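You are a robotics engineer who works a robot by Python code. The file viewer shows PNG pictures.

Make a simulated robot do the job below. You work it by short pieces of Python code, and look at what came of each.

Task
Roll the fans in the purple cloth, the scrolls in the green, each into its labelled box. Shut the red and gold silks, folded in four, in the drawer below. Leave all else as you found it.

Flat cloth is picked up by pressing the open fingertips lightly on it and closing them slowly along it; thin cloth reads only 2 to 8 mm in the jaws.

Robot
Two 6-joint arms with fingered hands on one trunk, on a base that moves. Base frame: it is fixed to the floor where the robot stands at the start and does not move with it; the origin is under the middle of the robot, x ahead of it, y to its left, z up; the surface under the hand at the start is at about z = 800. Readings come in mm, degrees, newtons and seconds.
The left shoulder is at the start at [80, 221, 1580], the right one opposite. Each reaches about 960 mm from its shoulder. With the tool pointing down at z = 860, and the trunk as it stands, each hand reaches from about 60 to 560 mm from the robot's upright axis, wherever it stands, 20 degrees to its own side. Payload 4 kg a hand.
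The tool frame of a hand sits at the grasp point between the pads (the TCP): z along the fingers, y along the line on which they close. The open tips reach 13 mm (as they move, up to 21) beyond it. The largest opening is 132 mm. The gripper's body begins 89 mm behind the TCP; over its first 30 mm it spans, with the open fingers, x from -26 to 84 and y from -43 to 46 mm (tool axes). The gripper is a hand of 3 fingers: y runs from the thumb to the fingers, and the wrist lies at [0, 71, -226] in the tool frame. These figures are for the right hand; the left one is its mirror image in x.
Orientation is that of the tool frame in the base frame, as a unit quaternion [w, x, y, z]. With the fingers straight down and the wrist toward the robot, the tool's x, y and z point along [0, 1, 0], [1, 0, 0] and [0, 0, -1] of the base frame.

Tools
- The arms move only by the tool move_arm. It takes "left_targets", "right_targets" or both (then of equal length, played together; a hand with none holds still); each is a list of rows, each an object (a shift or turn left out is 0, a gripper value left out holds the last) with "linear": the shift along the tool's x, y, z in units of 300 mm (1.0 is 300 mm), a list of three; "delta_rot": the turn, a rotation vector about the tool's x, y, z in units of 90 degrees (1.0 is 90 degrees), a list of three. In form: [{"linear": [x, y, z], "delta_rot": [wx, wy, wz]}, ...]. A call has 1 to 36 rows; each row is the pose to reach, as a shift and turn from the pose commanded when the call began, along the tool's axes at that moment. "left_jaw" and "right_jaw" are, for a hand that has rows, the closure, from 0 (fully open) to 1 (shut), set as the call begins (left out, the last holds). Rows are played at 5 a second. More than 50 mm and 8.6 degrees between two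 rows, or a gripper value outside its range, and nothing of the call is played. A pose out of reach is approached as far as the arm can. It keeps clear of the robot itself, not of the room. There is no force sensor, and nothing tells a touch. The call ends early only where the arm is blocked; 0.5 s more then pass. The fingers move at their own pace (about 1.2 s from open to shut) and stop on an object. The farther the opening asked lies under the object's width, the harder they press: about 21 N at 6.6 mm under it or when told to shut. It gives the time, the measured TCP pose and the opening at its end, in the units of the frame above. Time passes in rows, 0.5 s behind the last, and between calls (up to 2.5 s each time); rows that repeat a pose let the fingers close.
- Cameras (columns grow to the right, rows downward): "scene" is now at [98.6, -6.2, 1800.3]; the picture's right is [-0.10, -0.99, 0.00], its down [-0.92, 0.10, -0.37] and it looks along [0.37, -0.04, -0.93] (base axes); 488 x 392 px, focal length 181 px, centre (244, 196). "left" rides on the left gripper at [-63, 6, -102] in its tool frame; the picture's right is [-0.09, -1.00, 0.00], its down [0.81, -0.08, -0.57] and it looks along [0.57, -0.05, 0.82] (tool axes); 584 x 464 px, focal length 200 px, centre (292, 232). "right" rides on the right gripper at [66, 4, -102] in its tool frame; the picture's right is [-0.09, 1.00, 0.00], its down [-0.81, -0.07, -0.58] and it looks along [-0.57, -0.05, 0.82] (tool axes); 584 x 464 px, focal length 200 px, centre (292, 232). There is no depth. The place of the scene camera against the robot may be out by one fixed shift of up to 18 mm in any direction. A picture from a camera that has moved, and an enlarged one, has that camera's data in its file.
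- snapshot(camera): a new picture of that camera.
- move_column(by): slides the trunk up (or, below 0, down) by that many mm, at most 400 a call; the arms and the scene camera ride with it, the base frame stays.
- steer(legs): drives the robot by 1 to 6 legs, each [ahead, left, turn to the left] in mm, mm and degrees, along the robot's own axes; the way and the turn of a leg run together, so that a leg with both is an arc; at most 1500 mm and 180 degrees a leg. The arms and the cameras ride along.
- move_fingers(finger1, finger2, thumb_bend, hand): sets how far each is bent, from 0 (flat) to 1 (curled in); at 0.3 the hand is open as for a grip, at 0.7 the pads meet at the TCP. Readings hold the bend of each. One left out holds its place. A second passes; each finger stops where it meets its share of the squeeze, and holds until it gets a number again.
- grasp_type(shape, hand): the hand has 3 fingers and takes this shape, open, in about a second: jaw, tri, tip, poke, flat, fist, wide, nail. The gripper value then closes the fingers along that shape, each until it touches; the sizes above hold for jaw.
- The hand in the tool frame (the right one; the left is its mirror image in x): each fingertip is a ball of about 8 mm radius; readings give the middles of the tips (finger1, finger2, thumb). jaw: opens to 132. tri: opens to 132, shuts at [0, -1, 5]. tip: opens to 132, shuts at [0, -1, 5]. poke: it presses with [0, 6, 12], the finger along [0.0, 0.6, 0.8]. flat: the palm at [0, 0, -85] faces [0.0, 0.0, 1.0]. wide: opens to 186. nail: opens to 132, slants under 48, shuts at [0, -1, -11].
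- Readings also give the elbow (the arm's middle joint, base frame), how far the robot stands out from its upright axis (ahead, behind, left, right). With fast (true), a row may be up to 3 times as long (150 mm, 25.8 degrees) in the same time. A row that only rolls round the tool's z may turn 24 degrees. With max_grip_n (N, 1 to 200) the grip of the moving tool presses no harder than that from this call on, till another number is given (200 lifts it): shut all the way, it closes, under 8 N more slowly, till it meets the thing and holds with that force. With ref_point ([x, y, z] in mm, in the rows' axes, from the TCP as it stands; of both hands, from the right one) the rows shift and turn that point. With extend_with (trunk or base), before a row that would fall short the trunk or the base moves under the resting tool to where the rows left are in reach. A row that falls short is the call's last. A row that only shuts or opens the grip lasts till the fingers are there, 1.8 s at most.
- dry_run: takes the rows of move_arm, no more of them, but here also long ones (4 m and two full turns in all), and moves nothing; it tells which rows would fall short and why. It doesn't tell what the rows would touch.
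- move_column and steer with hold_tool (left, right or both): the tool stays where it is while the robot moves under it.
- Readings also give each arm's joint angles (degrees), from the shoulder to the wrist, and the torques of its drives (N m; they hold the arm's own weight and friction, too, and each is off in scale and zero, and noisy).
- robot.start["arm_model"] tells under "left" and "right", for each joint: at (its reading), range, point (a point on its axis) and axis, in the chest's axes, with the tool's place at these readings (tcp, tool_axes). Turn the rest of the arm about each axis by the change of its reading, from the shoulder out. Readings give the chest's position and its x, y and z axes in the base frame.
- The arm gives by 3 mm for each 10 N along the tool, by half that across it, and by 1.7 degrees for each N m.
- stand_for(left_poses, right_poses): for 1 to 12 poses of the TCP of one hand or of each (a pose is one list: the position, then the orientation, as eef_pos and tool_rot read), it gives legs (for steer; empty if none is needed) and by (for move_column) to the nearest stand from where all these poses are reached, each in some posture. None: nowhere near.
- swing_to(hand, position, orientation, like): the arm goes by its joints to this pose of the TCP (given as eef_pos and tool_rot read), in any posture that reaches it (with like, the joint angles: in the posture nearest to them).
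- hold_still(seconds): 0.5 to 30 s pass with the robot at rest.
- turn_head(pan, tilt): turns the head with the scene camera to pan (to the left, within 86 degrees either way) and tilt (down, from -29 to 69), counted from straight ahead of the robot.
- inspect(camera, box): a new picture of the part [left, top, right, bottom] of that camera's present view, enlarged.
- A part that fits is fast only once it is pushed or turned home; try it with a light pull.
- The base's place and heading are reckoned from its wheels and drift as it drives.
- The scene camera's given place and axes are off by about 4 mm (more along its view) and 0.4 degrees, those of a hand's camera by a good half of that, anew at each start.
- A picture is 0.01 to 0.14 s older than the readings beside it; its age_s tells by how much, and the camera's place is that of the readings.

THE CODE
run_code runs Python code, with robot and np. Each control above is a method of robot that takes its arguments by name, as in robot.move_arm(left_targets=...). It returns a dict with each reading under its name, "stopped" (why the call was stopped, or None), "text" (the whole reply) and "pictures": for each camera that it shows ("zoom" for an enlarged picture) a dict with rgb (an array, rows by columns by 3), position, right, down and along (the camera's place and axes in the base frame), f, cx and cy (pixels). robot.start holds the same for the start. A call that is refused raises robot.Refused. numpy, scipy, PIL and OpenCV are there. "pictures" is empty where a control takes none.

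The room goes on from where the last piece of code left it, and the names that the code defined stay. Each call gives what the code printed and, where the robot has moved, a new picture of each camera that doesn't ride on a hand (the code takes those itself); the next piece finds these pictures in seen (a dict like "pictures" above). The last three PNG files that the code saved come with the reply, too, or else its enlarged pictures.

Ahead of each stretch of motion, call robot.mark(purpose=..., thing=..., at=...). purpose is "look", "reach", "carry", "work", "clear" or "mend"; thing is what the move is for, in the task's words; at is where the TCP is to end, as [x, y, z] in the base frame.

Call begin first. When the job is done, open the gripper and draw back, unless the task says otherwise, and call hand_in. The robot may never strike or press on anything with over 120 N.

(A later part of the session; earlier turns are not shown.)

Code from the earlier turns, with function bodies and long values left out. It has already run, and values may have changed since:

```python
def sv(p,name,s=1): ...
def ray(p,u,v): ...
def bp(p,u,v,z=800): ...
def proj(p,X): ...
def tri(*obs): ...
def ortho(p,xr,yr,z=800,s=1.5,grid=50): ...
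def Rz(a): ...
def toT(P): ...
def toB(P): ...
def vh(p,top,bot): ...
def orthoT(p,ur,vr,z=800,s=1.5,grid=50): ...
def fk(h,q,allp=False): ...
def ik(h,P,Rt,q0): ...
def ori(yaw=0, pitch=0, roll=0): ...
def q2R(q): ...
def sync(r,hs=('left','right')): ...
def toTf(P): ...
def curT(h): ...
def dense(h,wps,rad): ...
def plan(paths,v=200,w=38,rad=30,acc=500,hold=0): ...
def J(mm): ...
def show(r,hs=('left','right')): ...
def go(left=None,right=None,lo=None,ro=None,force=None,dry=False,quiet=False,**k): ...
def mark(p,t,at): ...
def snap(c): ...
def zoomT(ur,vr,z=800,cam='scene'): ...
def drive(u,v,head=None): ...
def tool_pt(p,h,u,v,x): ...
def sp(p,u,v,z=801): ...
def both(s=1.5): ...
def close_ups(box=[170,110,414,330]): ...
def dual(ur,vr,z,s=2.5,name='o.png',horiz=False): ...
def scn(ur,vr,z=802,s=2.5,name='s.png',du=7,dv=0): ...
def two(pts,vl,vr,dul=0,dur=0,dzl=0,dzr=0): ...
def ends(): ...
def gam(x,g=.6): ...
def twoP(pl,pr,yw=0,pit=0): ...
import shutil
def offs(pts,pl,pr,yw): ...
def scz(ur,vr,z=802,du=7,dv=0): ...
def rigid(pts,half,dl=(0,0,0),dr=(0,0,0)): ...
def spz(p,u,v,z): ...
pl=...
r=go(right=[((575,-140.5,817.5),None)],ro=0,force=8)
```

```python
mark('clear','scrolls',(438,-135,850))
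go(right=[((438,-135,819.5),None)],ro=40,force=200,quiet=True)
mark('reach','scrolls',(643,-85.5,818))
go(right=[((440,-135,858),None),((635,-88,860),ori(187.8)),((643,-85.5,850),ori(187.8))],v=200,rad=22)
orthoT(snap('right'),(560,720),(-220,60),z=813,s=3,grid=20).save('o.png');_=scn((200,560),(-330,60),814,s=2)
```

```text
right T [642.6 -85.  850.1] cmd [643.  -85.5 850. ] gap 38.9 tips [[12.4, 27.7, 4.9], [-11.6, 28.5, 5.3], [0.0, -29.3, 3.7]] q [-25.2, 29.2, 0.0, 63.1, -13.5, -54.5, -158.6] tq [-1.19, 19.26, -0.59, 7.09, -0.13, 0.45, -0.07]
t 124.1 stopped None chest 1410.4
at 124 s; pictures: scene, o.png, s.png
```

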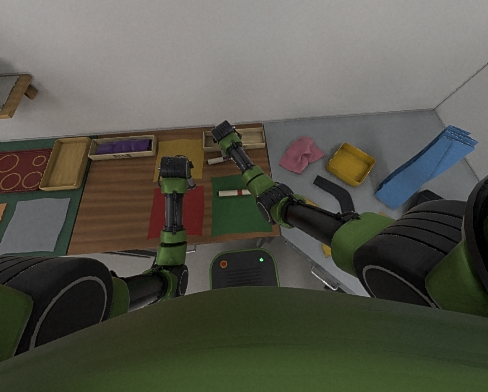

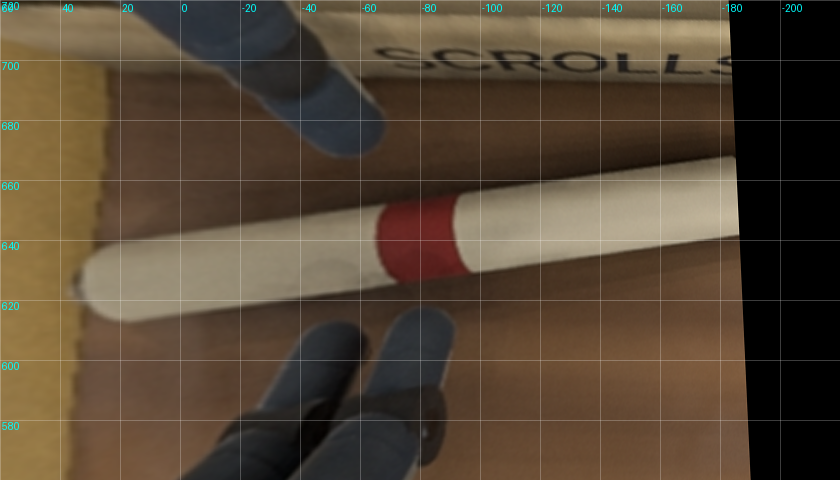

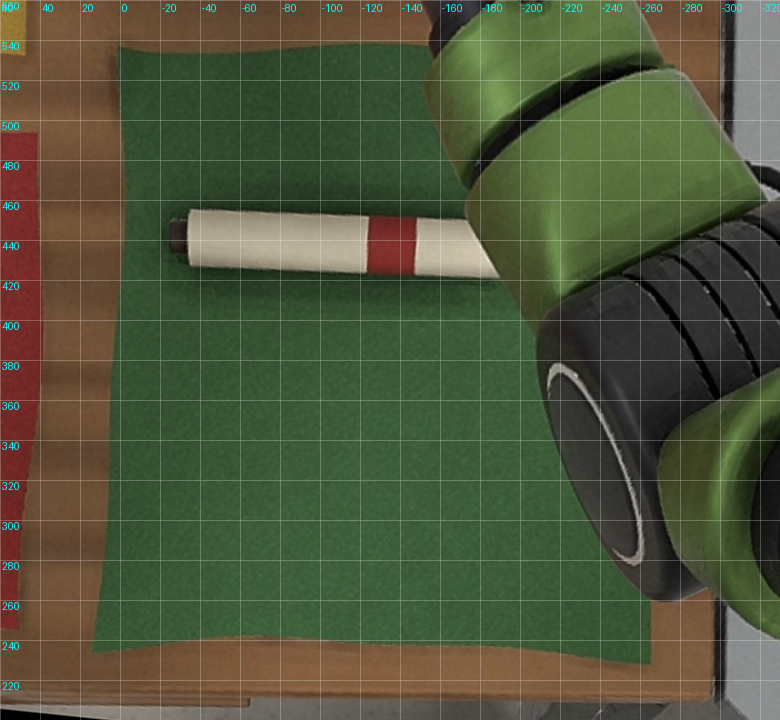

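```python
go(right=[((641.5,-85,817.5),ori(187.5))],v=100,quiet=True)
r=go(right=[((641.5,-85,817.5),None)],ro=0,force=8)
assert 20<r['right_finger_gap']<29
mark('carry','scrolls',(389,-134,819))
go(right=[((638,-86,856),None),((480,-128,860),ori(179)),((389,-134,858),ori(178)),((389,-134,819),ori(178))],v=170,rad=22)
mark('clear','scrolls',(388,-134,860))
go(right=[((388.5,-134,819.5),None)],ro=32,force=200,quiet=True)
go(right=[((388.5,-134,858),None)],v=110,quiet=True)
mark('reach','green cloth',(508,-230,813))
pl=twoP([(500,20,890),(515,-44,850),(515,-44,827)],[(450,-185,868),(507,-230,850),(507,-230,827)],-2)
r=go(dry=True,**pl)
if 'fall short' not in r['text']:
    go(lo=30,ro=30,rad=20,**pl);dual((380,600),(-300,30),802,s=2.5);_=scn((200,560),(-330,60),814,s=2)
```

```text
right T [641.5 -84.8 817.5] cmd [641.5 -85.  817.5] gap 24.8 tips [[12.0, 20.2, 4.4], [-13.2, 18.7, 5.3], [-0.1, -21.2, 4.3]] q [-25.4, 29.8, 0.0, 56.6, -15.1, -48.9, -156.0] tq [-1.54, 19.44, -0.48, 7.66, -0.22, 0.36, -0.04]
t 127.1 stopped None chest 1410.4
right T [ 389.1 -134.3  819. ] cmd [ 389. -134.  819.] gap 24.8 tips [[12.0, 20.2, 4.4], [-13.2, 18.7, 5.3], [-0.1, -21.2, 4.3]] q [-38.5, -9.1, 0.0, 107.2, -26.6, -67.9, -135.9] tq [-1.85, 7.32, -0.46, 7.11, -0.44, 0.29, -0.02]
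t 130.2 stopped None chest 1410.4
7 rows every row is in reach
left fingertips at the last pose, as now bent (base frame): [[463.0, -169.0, 822.0], [455.0, -191.0, 822.0], [505.0, -195.0, 823.0]]
right fingertips at the last pose, as now bent (base frame): [[395.0, -368.0, 822.0], [403.0, -345.0, 822.0], [445.0, -372.0, 823.0]]
left T [514.6 -44.2 827. ] cmd [515. -44. 827.] gap 31.5 tips [[-12.8, 23.4, 4.6], [12.0, 23.3, 4.8], [0.1, -22.2, 4.4]] q [-21.7, 3.7, 0.0, 95.1, -14.5, -61.4, -157.5] tq [-0.04, 10.9, 0.27, 7.57, -0.14, 0.39, -0.04]
right T [ 507.4 -229.7  827.5] cmd [ 507. -230.  827.] gap 29.6 tips [[11.9, 23.0, 5.6], [-12.1, 22.2, 4.0], [-0.1, -23.6, 4.5]] q [-15.9, 0.5, 0.0, 98.9, -12.9, -61.3, -159.6] tq [-2.0, 10.81, -0.41, 7.21, -0.3, 0.3, 0.02]
t 135.0 stopped None chest 1410.4
at 135 s; pictures: scene, o.png, s.png
```

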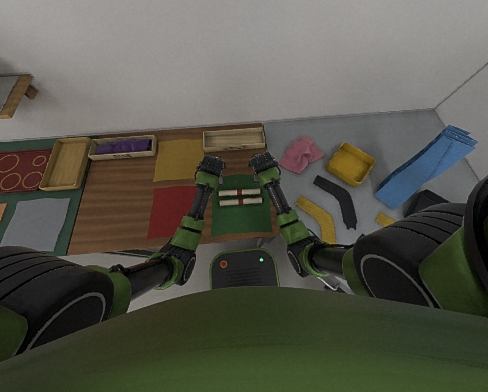

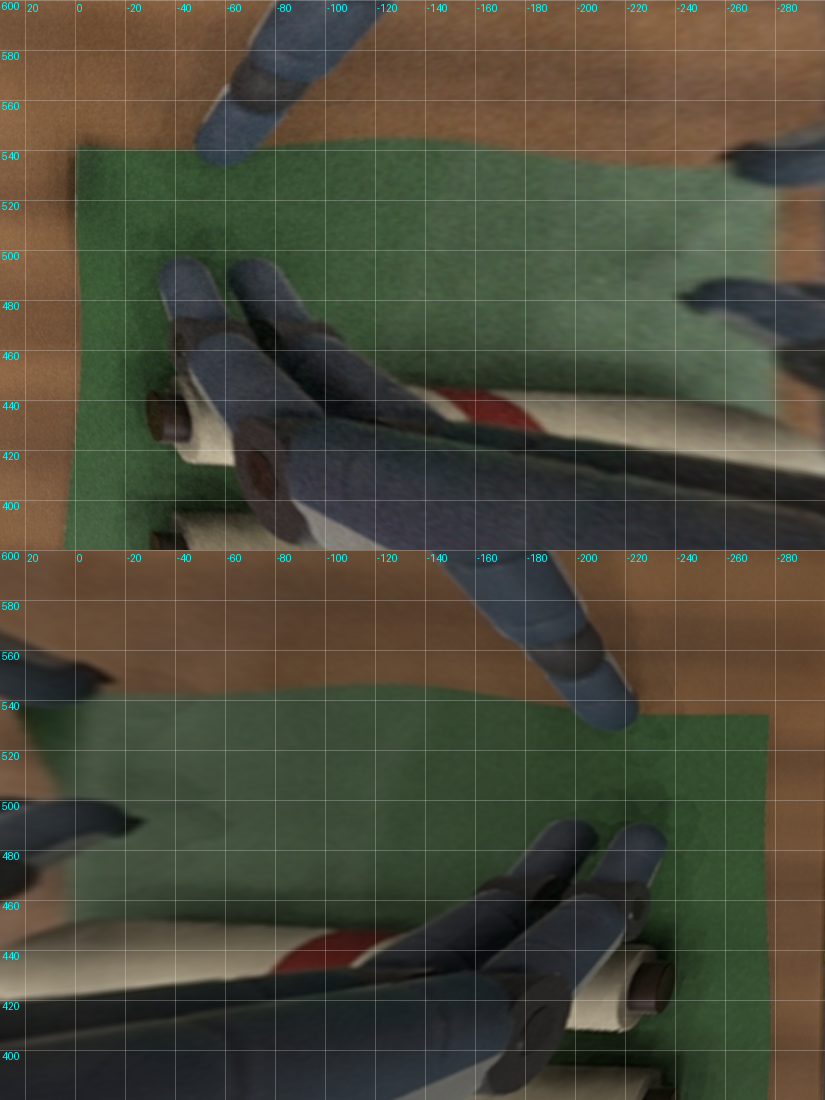

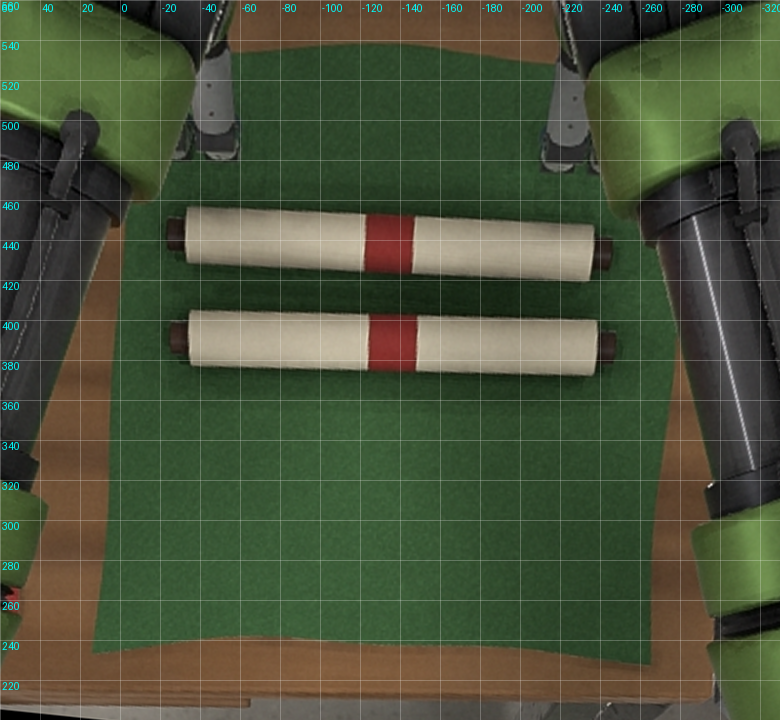

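```python
go(v=50,**twoP([(514.5,-44,813.3)],[(508,-230,812.6)],-2))
mark('work','green cloth',(499,-43.5,814))
go(v=10.5,lo=0,ro=0,force=7,hold=1,**twoP([(499.5,-43.5,814)],[(493,-229.5,813.4)],-2))
close_ups();_=scn((200,560),(-330,60),814,s=2)
```

```text
left T [514.9 -44.3 814.7] cmd [514.5 -44.  813.3] gap 30.3 tips [[-12.8, 23.4, 4.6], [12.0, 23.3, 4.8], [0.1, -22.2, 4.4]] q [-21.7, 3.8, 0.0, 92.9, -14.8, -59.1, -156.9] tq [0.66, 10.06, 0.23, 5.51, -0.04, 0.27, 0.0]
right T [ 508.3 -229.4  814.9] cmd [ 508.  -230.   812.6] gap 29.1 tips [[12.0, 22.4, 4.5], [-12.1, 23.4, 5.3], [-0.1, -22.6, 4.8]] q [-15.9, 0.6, 0.0, 96.5, -13.1, -59.1, -159.1] tq [-1.62, 7.83, -0.32, 5.77, -0.16, 0.32, 0.03]
t 136.3 stopped None chest 1410.5
left T [500.1 -43.8 815.5] cmd [499.5 -43.5 814. ] gap 0.0 tips [[-11.9, 4.3, 6.9], [11.9, 4.3, 6.2], [0.2, -9.3, 4.2]] q [-22.3, 1.6, 0.0, 95.5, -15.1, -59.8, -156.3] tq [1.1, 7.25, 0.09, 4.91, -0.33, -0.2, -0.26]
right T [ 493.9 -228.1  816. ] cmd [ 493.  -229.5  813.4] gap 0.0 tips [[12.4, 5.0, 6.2], [-11.9, 5.6, 5.4], [-0.6, -7.6, 5.5]] q [-16.7, -1.5, 0.0, 99.1, -13.5, -59.5, -158.3] tq [-1.05, 6.69, -0.5, 5.15, -0.32, -0.32, -0.2]
t 138.6 stopped None chest 1410.5
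at 139 s; pictures: scene, c.png, s.png
```

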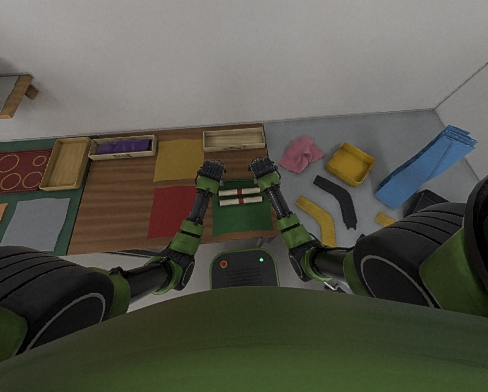

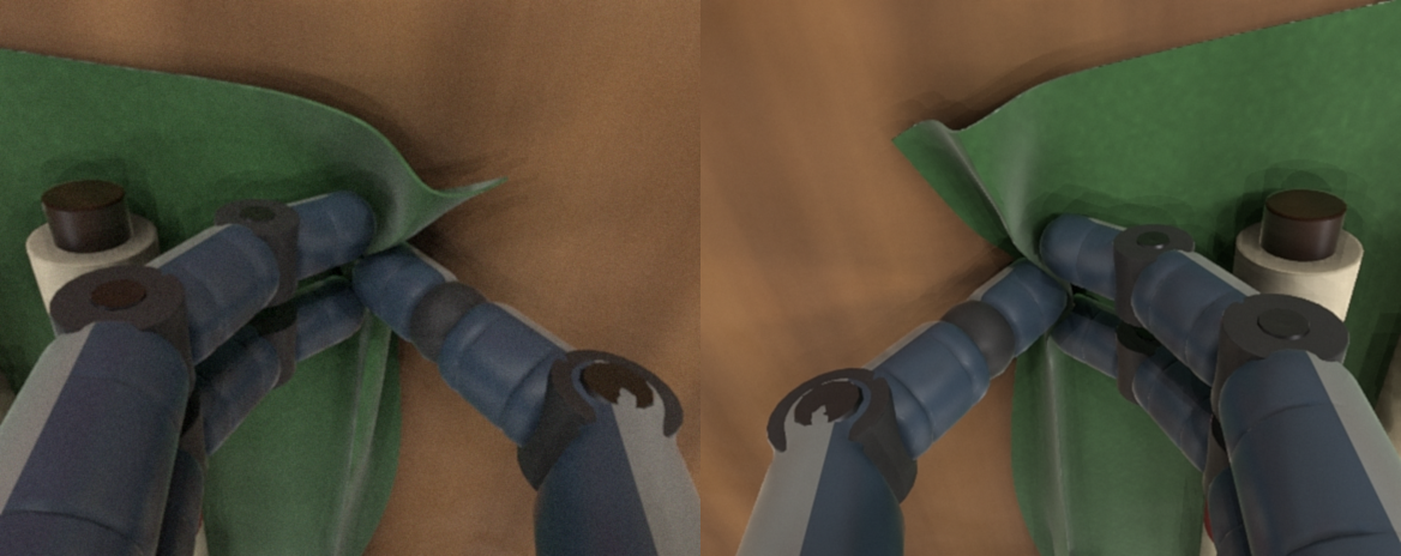

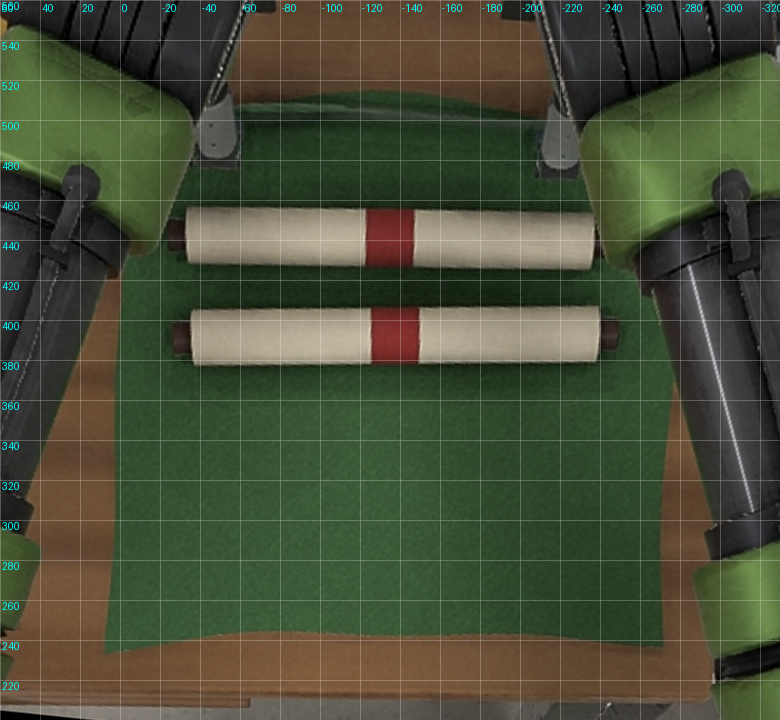

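```python
mark('work','green cloth',(395,-42,846))
go(v=50,quiet=True,**twoP([(490,-43.5,834)],[(486,-229.5,834)],-1))
close_ups();shutil.copy('c.png','c0.png')
sv(snap('left'),'l.png',1.5)
```

```text
at 140 s; pictures: scene, c.png, c0.png, l.png
```

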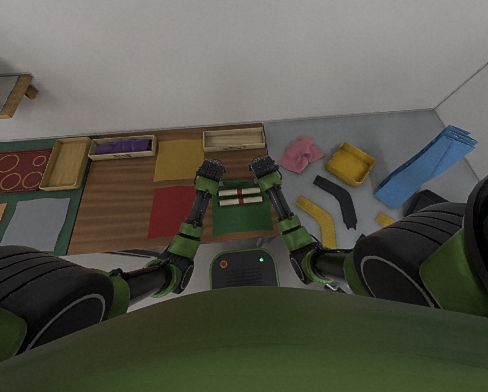

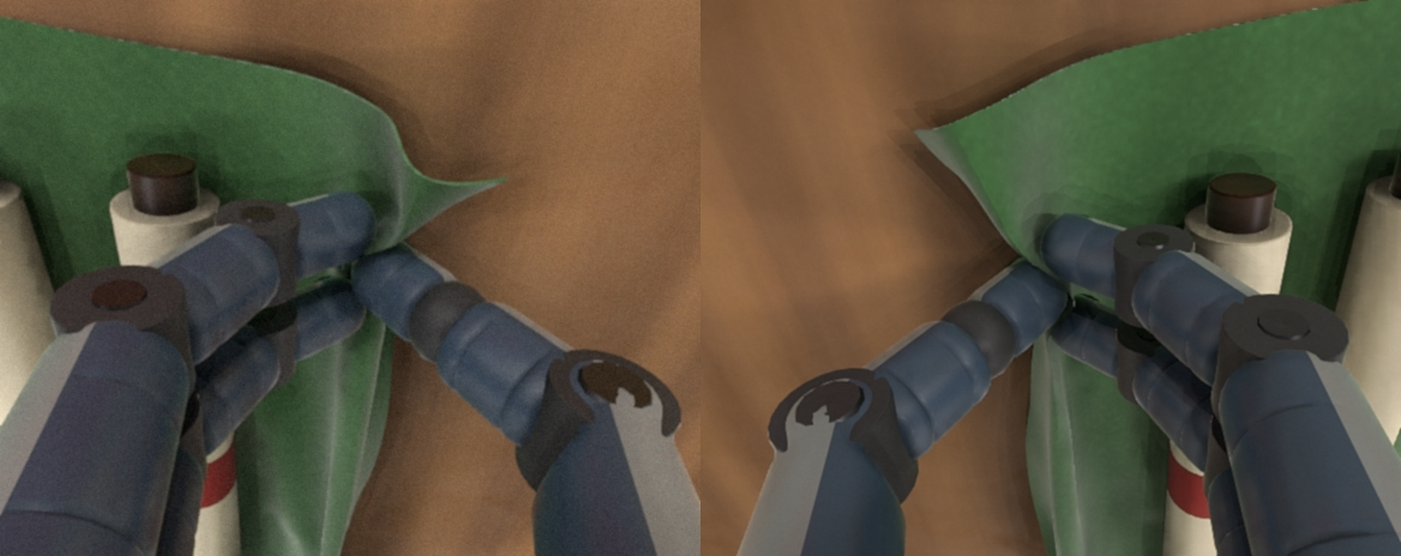

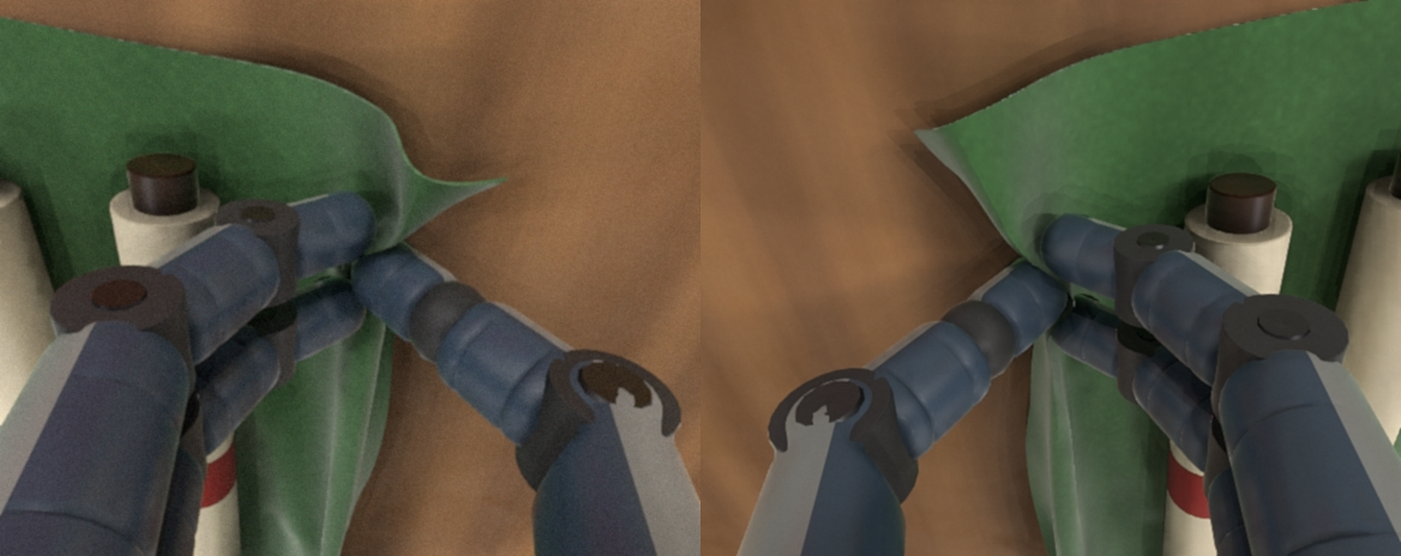

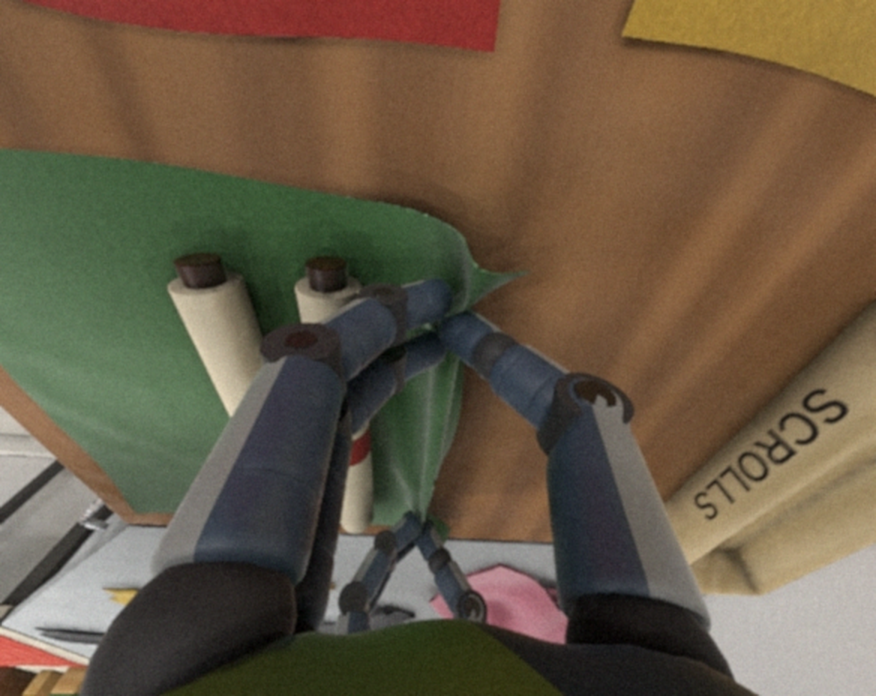

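```python
go(v=55,rad=12,**twoP([(470,-43,852),(445,-42,854),(420,-41,848),(390,-41,846)],[(468,-229,852),(444,-228,854),(419,-227,848),(389,-227,846)],0))
both();_=scn((220,500),(-300,30),815,s=3)
```

```text
left T [390.3 -40.5 845.5] cmd [390. -41. 846.] gap 0.0 tips [[-11.9, 4.3, 6.9], [11.9, 4.3, 6.2], [-0.5, -8.1, 4.8]] q [-30.2, -13.3, 0.0, 115.4, -20.4, -67.4, -147.8] tq [1.03, 4.41, 0.29, 6.94, -0.6, -0.04, -0.31]
right T [ 389.5 -226.4  846.4] cmd [ 389. -227.  846.] gap 0.0 tips [[12.7, 4.9, 7.3], [-11.9, 5.6, 5.4], [-0.6, -7.6, 5.5]] q [-23.1, -16.3, 0.0, 118.0, -16.3, -64.8, -154.7] tq [-1.42, 4.0, -0.32, 6.92, -0.68, 0.09, -0.21]
t 142.7 stopped None chest 1410.4
at 143 s; pictures: scene, l.png, r.png, s.png
```

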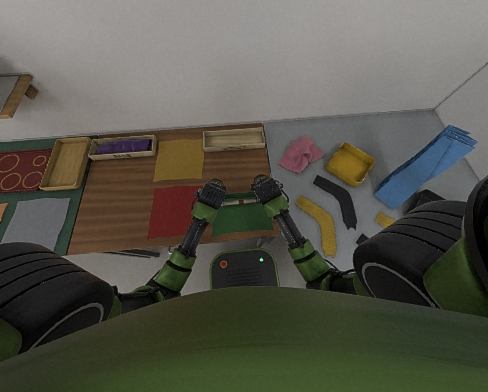

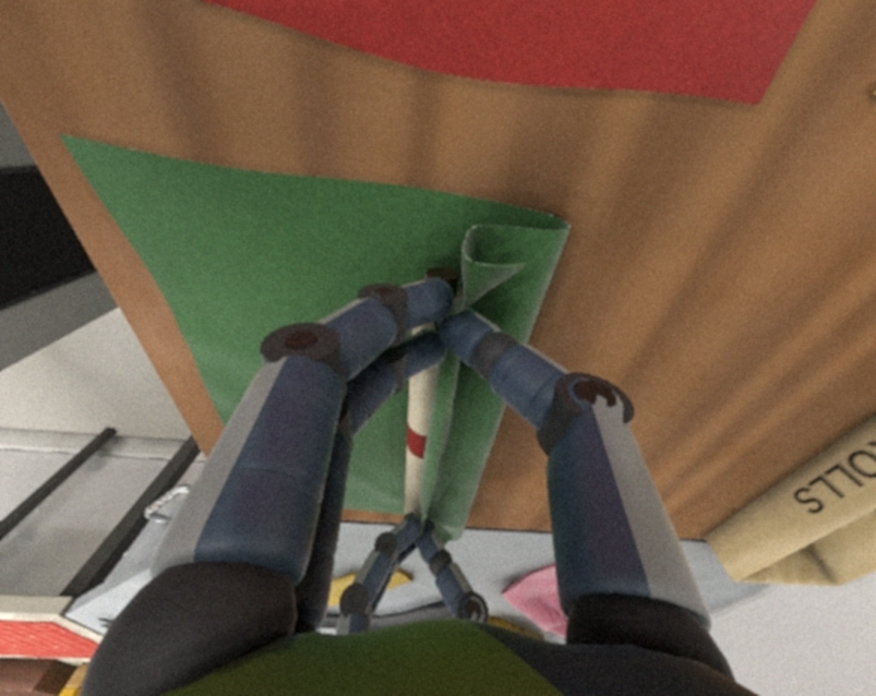

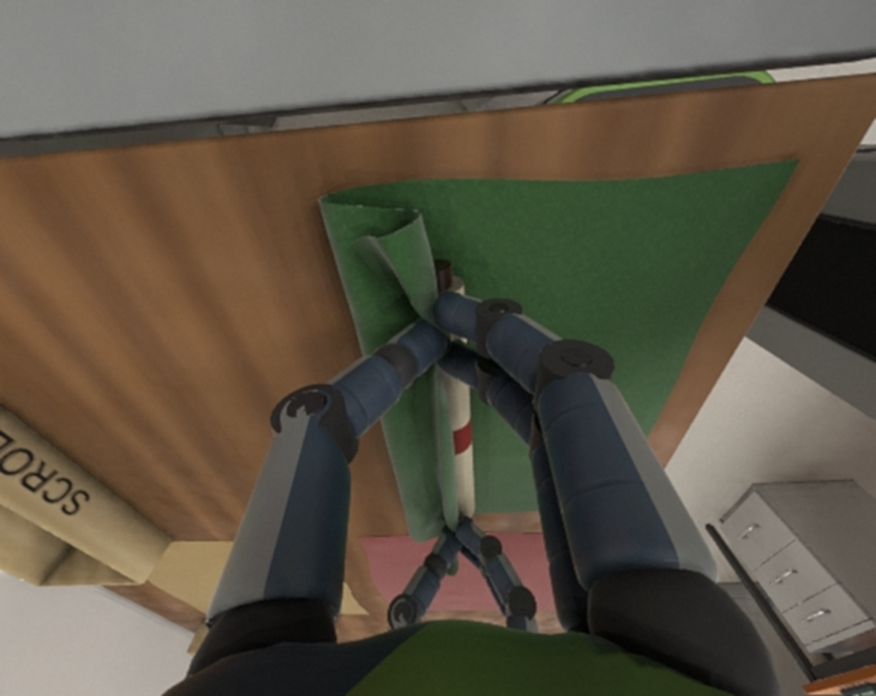

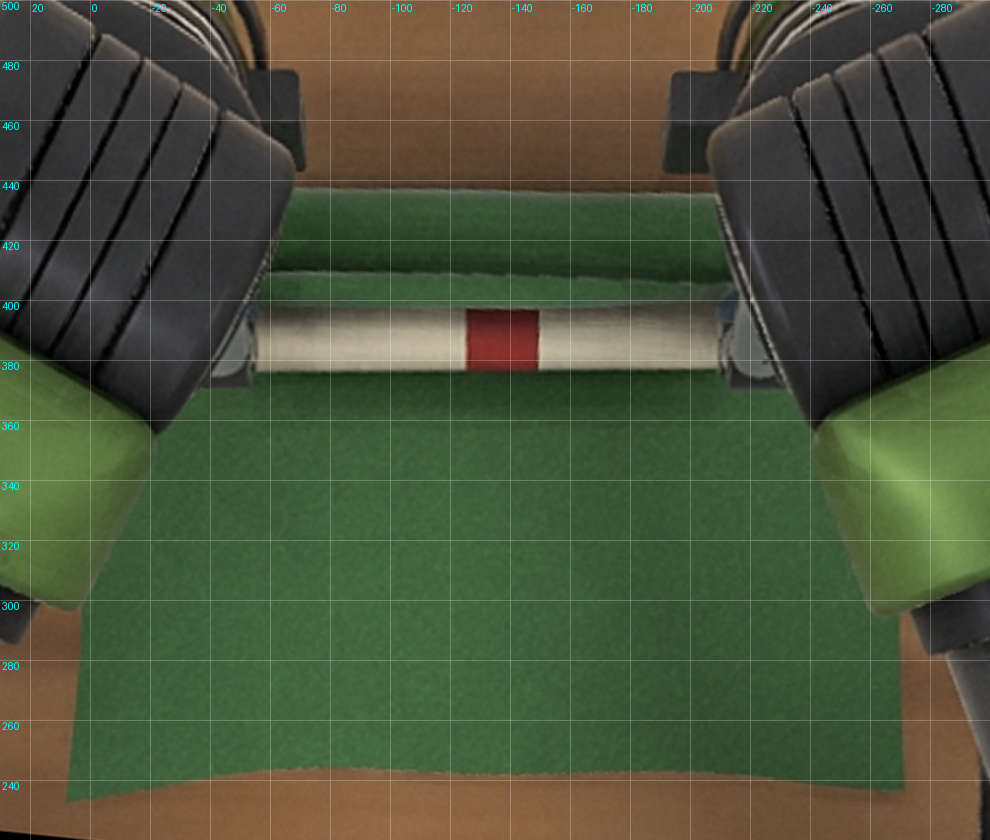

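```python
go(v=40,quiet=True,**twoP([(374,-41,844)],[(374,-227,844)],0))
ends();shutil.copy('c.png','c0.png')
mark('clear','green cloth',(330,-41,845))
go(v=40,rad=6,lo=22,ro=22,force=200,**twoP([(367,-41,845),(349,-41,837),(338,-41,824),(330,-41,826),(325,-41,848)],[(367,-227,845),(349,-227,837),(338,-227,824),(330,-227,826),(325,-227,848)],0))
both();_=scn((220,500),(-300,30),815,s=3)
```

```text
left T [325.3 -40.6 847.6] cmd [325. -41. 848.] gap 22.8 tips [[-11.5, 19.2, 5.3], [12.3, 19.4, 4.5], [-0.1, -20.4, 3.9]] q [-38.0, -21.7, 0.0, 122.3, -25.0, -69.0, -139.6] tq [0.01, 2.71, 0.41, 6.8, -0.24, 0.24, -0.05]
right T [ 324.8 -226.5  848.1] cmd [ 325. -227.  848.] gap 23.1 tips [[11.9, 19.7, 4.9], [-12.1, 19.1, 4.6], [0.0, -19.9, 3.9]] q [-29.8, -25.5, 0.0, 124.9, -20.8, -64.7, -147.0] tq [-1.57, 1.7, -0.42, 7.17, -0.26, 0.27, -0.07]
t 146.2 stopped None chest 1410.4
at 146 s; pictures: scene, l.png, r.png, s.png
```

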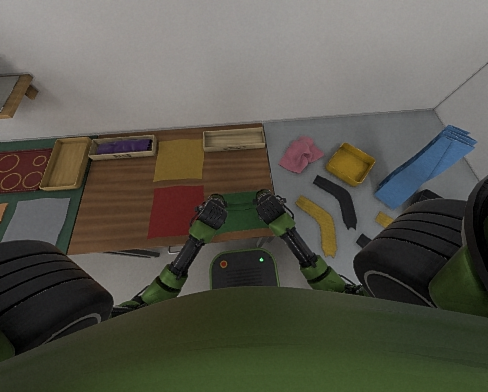

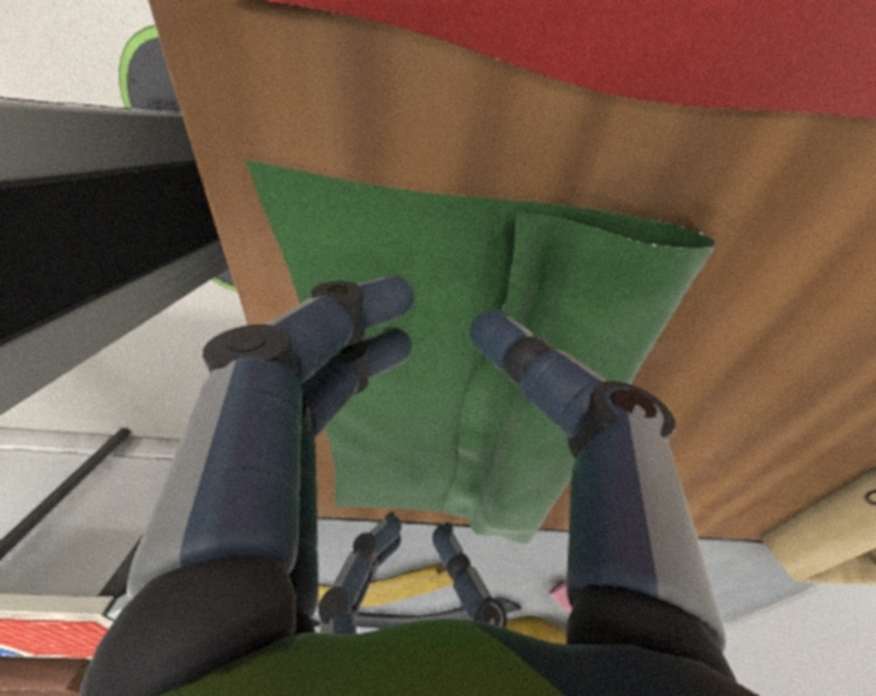

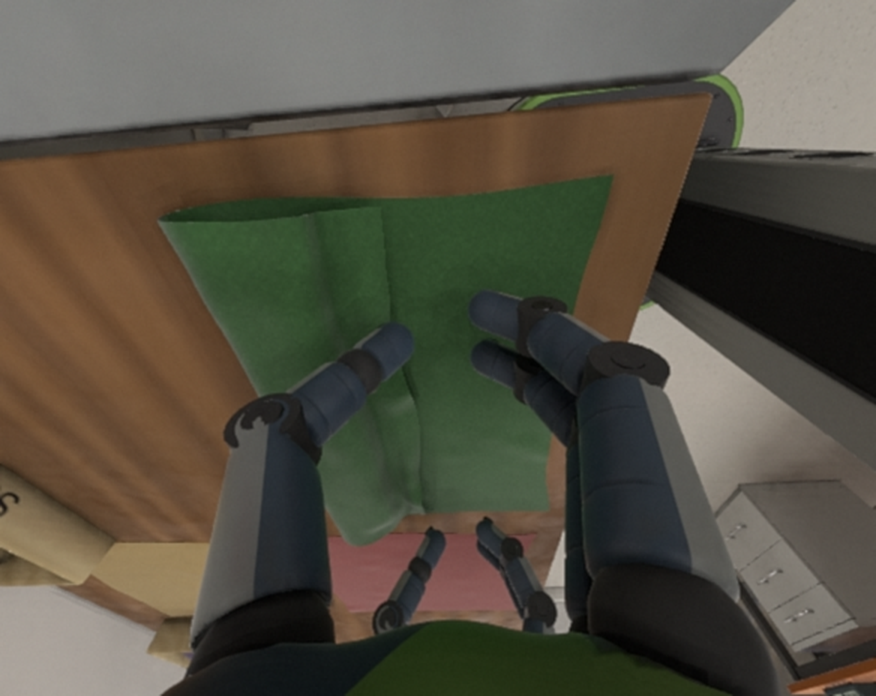

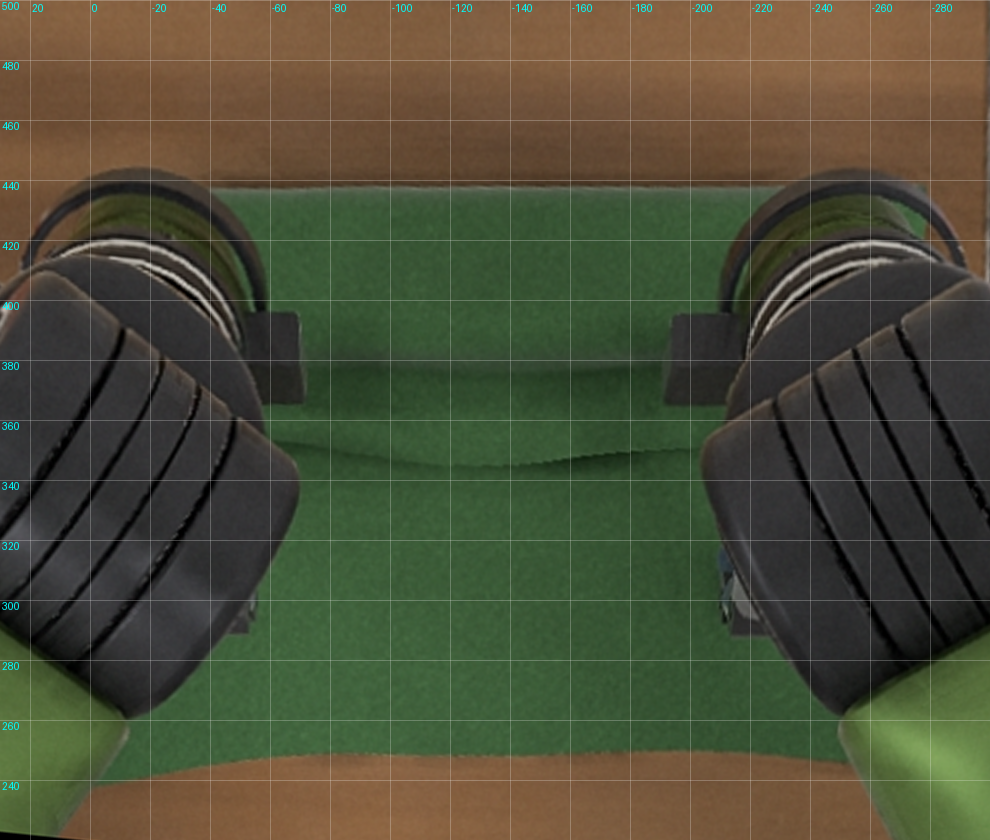

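```python
mark('reach','green cloth',(275,-41,813))
go(v=110,rad=15,lo=30,ro=30,**twoP([(290,-41,845),(275,-41,827)],[(290,-227,845),(276,-227,827)],0))
dual((210,380),(-300,30),802,s=3)
```

```text
left T [275.2 -40.1 826.7] cmd [275. -41. 827.] gap 30.3 tips [[-12.1, 22.9, 5.1], [12.2, 22.9, 4.8], [-0.3, -24.0, 4.2]] q [-46.6, -27.8, 0.0, 122.7, -30.2, -67.9, -128.6] tq [0.11, 0.15, 0.22, 7.32, -0.26, 0.22, -0.02]
right T [ 276.6 -226.8  826. ] cmd [ 276. -227.  827.] gap 30.6 tips [[11.9, 23.3, 5.2], [-11.5, 22.8, 4.7], [0.1, -23.6, 4.6]] q [-37.4, -32.1, 0.0, 124.9, -26.4, -61.8, -136.3] tq [-1.25, -0.26, -0.34, 7.04, -0.41, 0.36, -0.05]
t 148.3 stopped None chest 1410.4
at 148 s; pictures: scene, o.png
```

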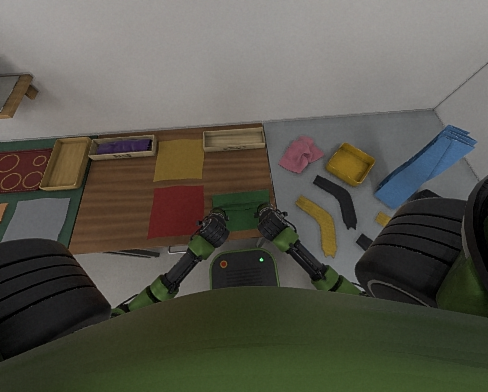

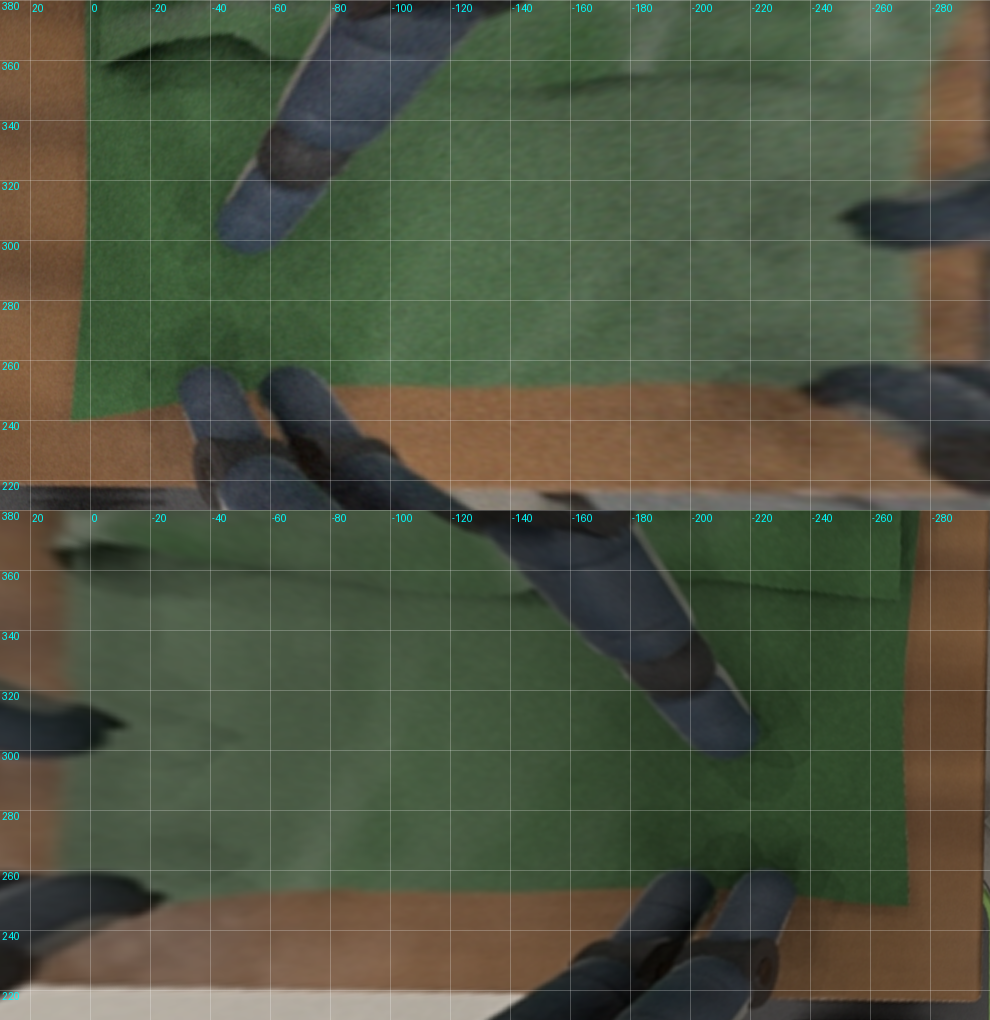

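```python
go(v=50,quiet=True,**twoP([(275.5,-42,813.3)],[(278.5,-226,812.8)],0))
mark('work','green cloth',(291,-42,814))
go(v=10.5,lo=0,ro=0,force=7,hold=1,**twoP([(290.5,-42,814)],[(293.5,-226,813.5)],0))
close_ups();shutil.copy('c.png','c0.png')
go(v=70,rad=8,**twoP([(293,-42,828),(304,-42,850)],[(296,-226,828),(306,-226,850)],0))
both()
```

```text
left T [290.7 -42.4 815.7] cmd [290.5 -42.  814. ] gap 0.0 tips [[-11.9, 4.8, 6.2], [11.9, 5.8, 5.9], [-0.2, -5.7, 4.7]] q [-44.0, -25.8, 0.0, 119.6, -29.2, -65.5, -130.5] tq [0.03, -1.36, 0.21, 5.44, -0.2, 0.01, -0.09]
right T [ 294.7 -225.5  815.8] cmd [ 293.5 -226.   813.5] gap 0.0 tips [[13.1, 6.6, 6.2], [-11.6, 6.2, 6.0], [0.9, -5.8, 4.9]] q [-34.4, -29.6, 0.0, 121.8, -24.9, -59.7, -139.1] tq [-1.26, -1.91, -0.62, 4.28, -0.23, -0.23, -0.11]
t 151.3 stopped None chest 1410.5
left T [303.9 -41.7 849.9] cmd [304. -42. 850.] gap 0.0 tips [[-11.4, 6.4, 6.2], [11.9, 5.8, 5.9], [-0.2, -5.7, 4.7]] q [-41.6, -24.2, 0.0, 124.4, -26.9, -70.1, -136.0] tq [0.18, 0.88, 0.43, 6.9, -0.64, -0.04, -0.2]
right T [ 306.3 -225.8  849.5] cmd [ 306. -226.  850.] gap 0.0 tips [[13.1, 6.6, 6.2], [-11.6, 6.2, 6.0], [0.9, -5.8, 4.9]] q [-32.5, -28.1, 0.0, 126.6, -22.5, -65.0, -144.0] tq [-1.32, 0.62, -0.4, 7.55, -0.7, 0.07, -0.22]
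t 152.7 stopped None chest 1410.4
at 153 s; pictures: scene, c0.png, l.png, r.png
```

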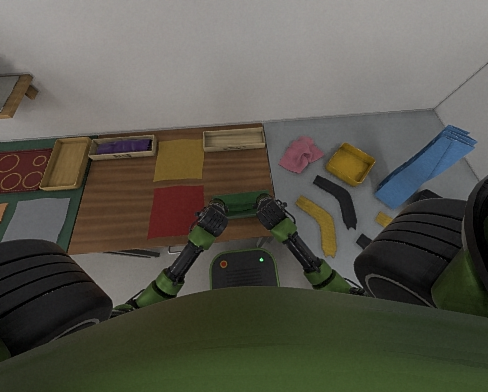

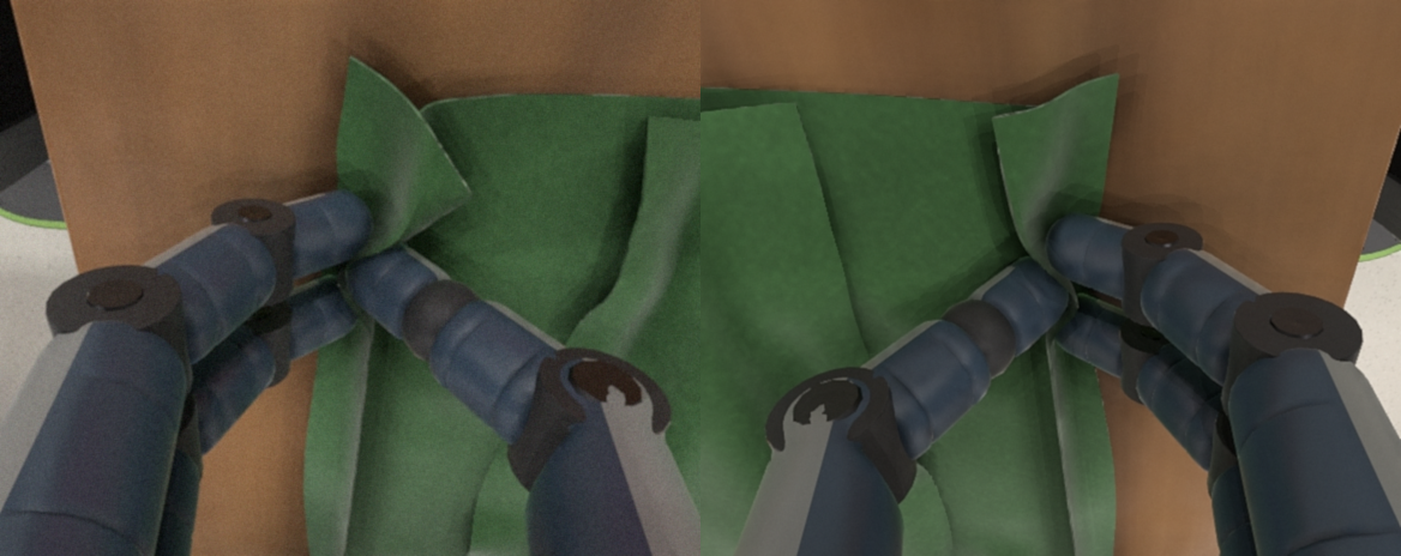

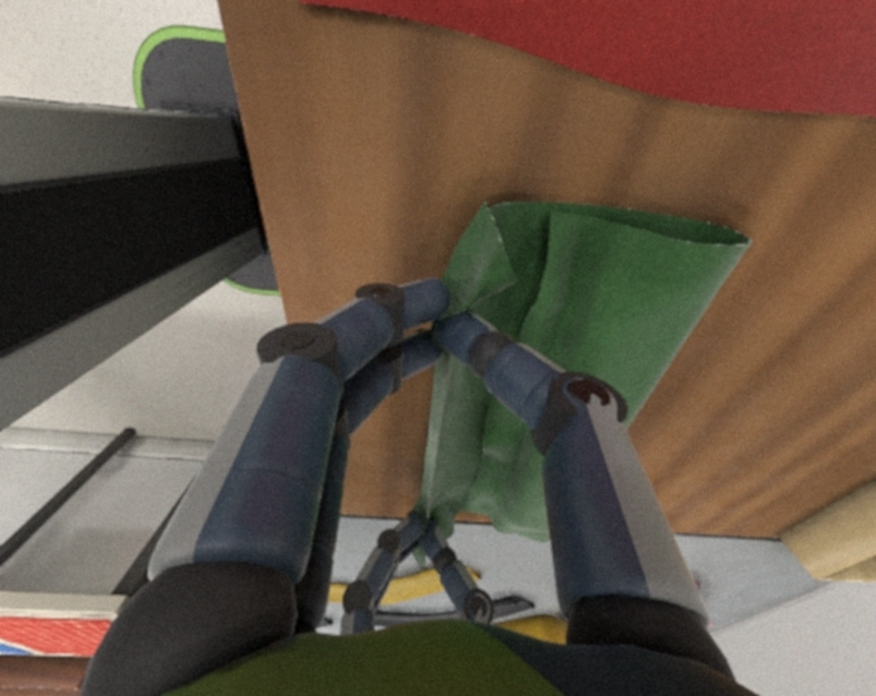

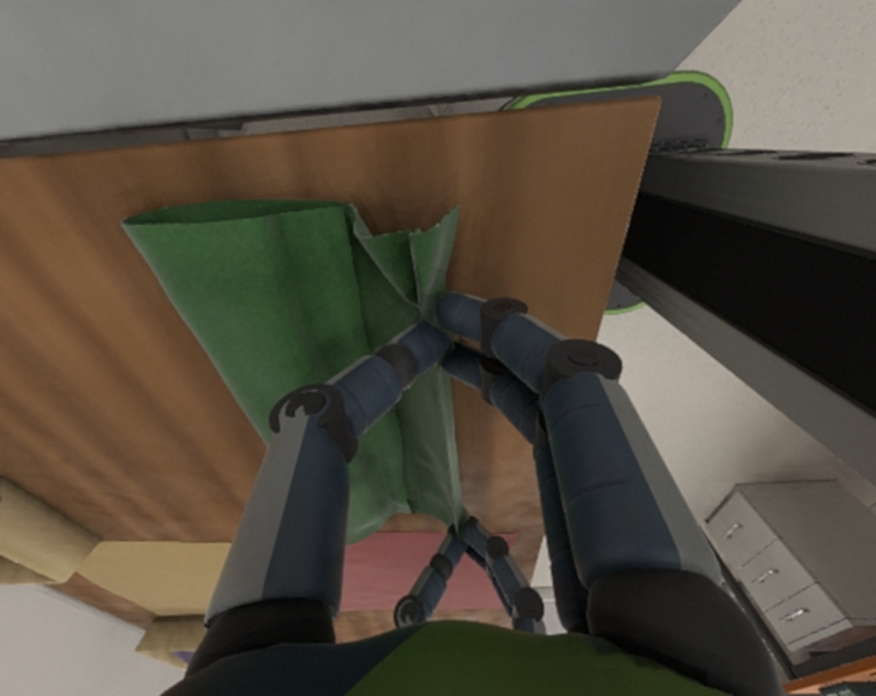

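```python
mark('work','green cloth',(442,-42,846))
pts=[(335,878),(375,885),(412,874),(442,847)]
go(v=80,rad=16,**twoP([(u,-42,z) for u,z in pts],[(u,-226,z) for u,z in pts],0))
ends();_=scn((330,500),(-300,30),815,s=3)
```

```text
left T [442.5 -41.9 846.6] cmd [442. -42. 847.] gap 0.0 tips [[-11.4, 6.4, 6.2], [11.9, 5.8, 5.9], [-0.2, -5.7, 4.7]] q [-26.0, -6.1, 0.0, 109.0, -17.7, -66.8, -152.3] tq [0.61, 6.97, 0.31, 7.38, -0.55, 0.24, -0.22]
right T [ 442.  -226.2  846.6] cmd [ 442. -226.  847.] gap 0.0 tips [[13.1, 6.6, 6.2], [-11.6, 6.2, 6.0], [0.9, -5.8, 4.9]] q [-19.5, -8.7, 0.0, 111.5, -13.7, -64.9, -158.8] tq [-1.46, 7.28, -0.31, 7.5, -0.67, 0.18, -0.15]
t 157.4 stopped None chest 1410.4
at 157 s; pictures: scene, c.png, s.png
```

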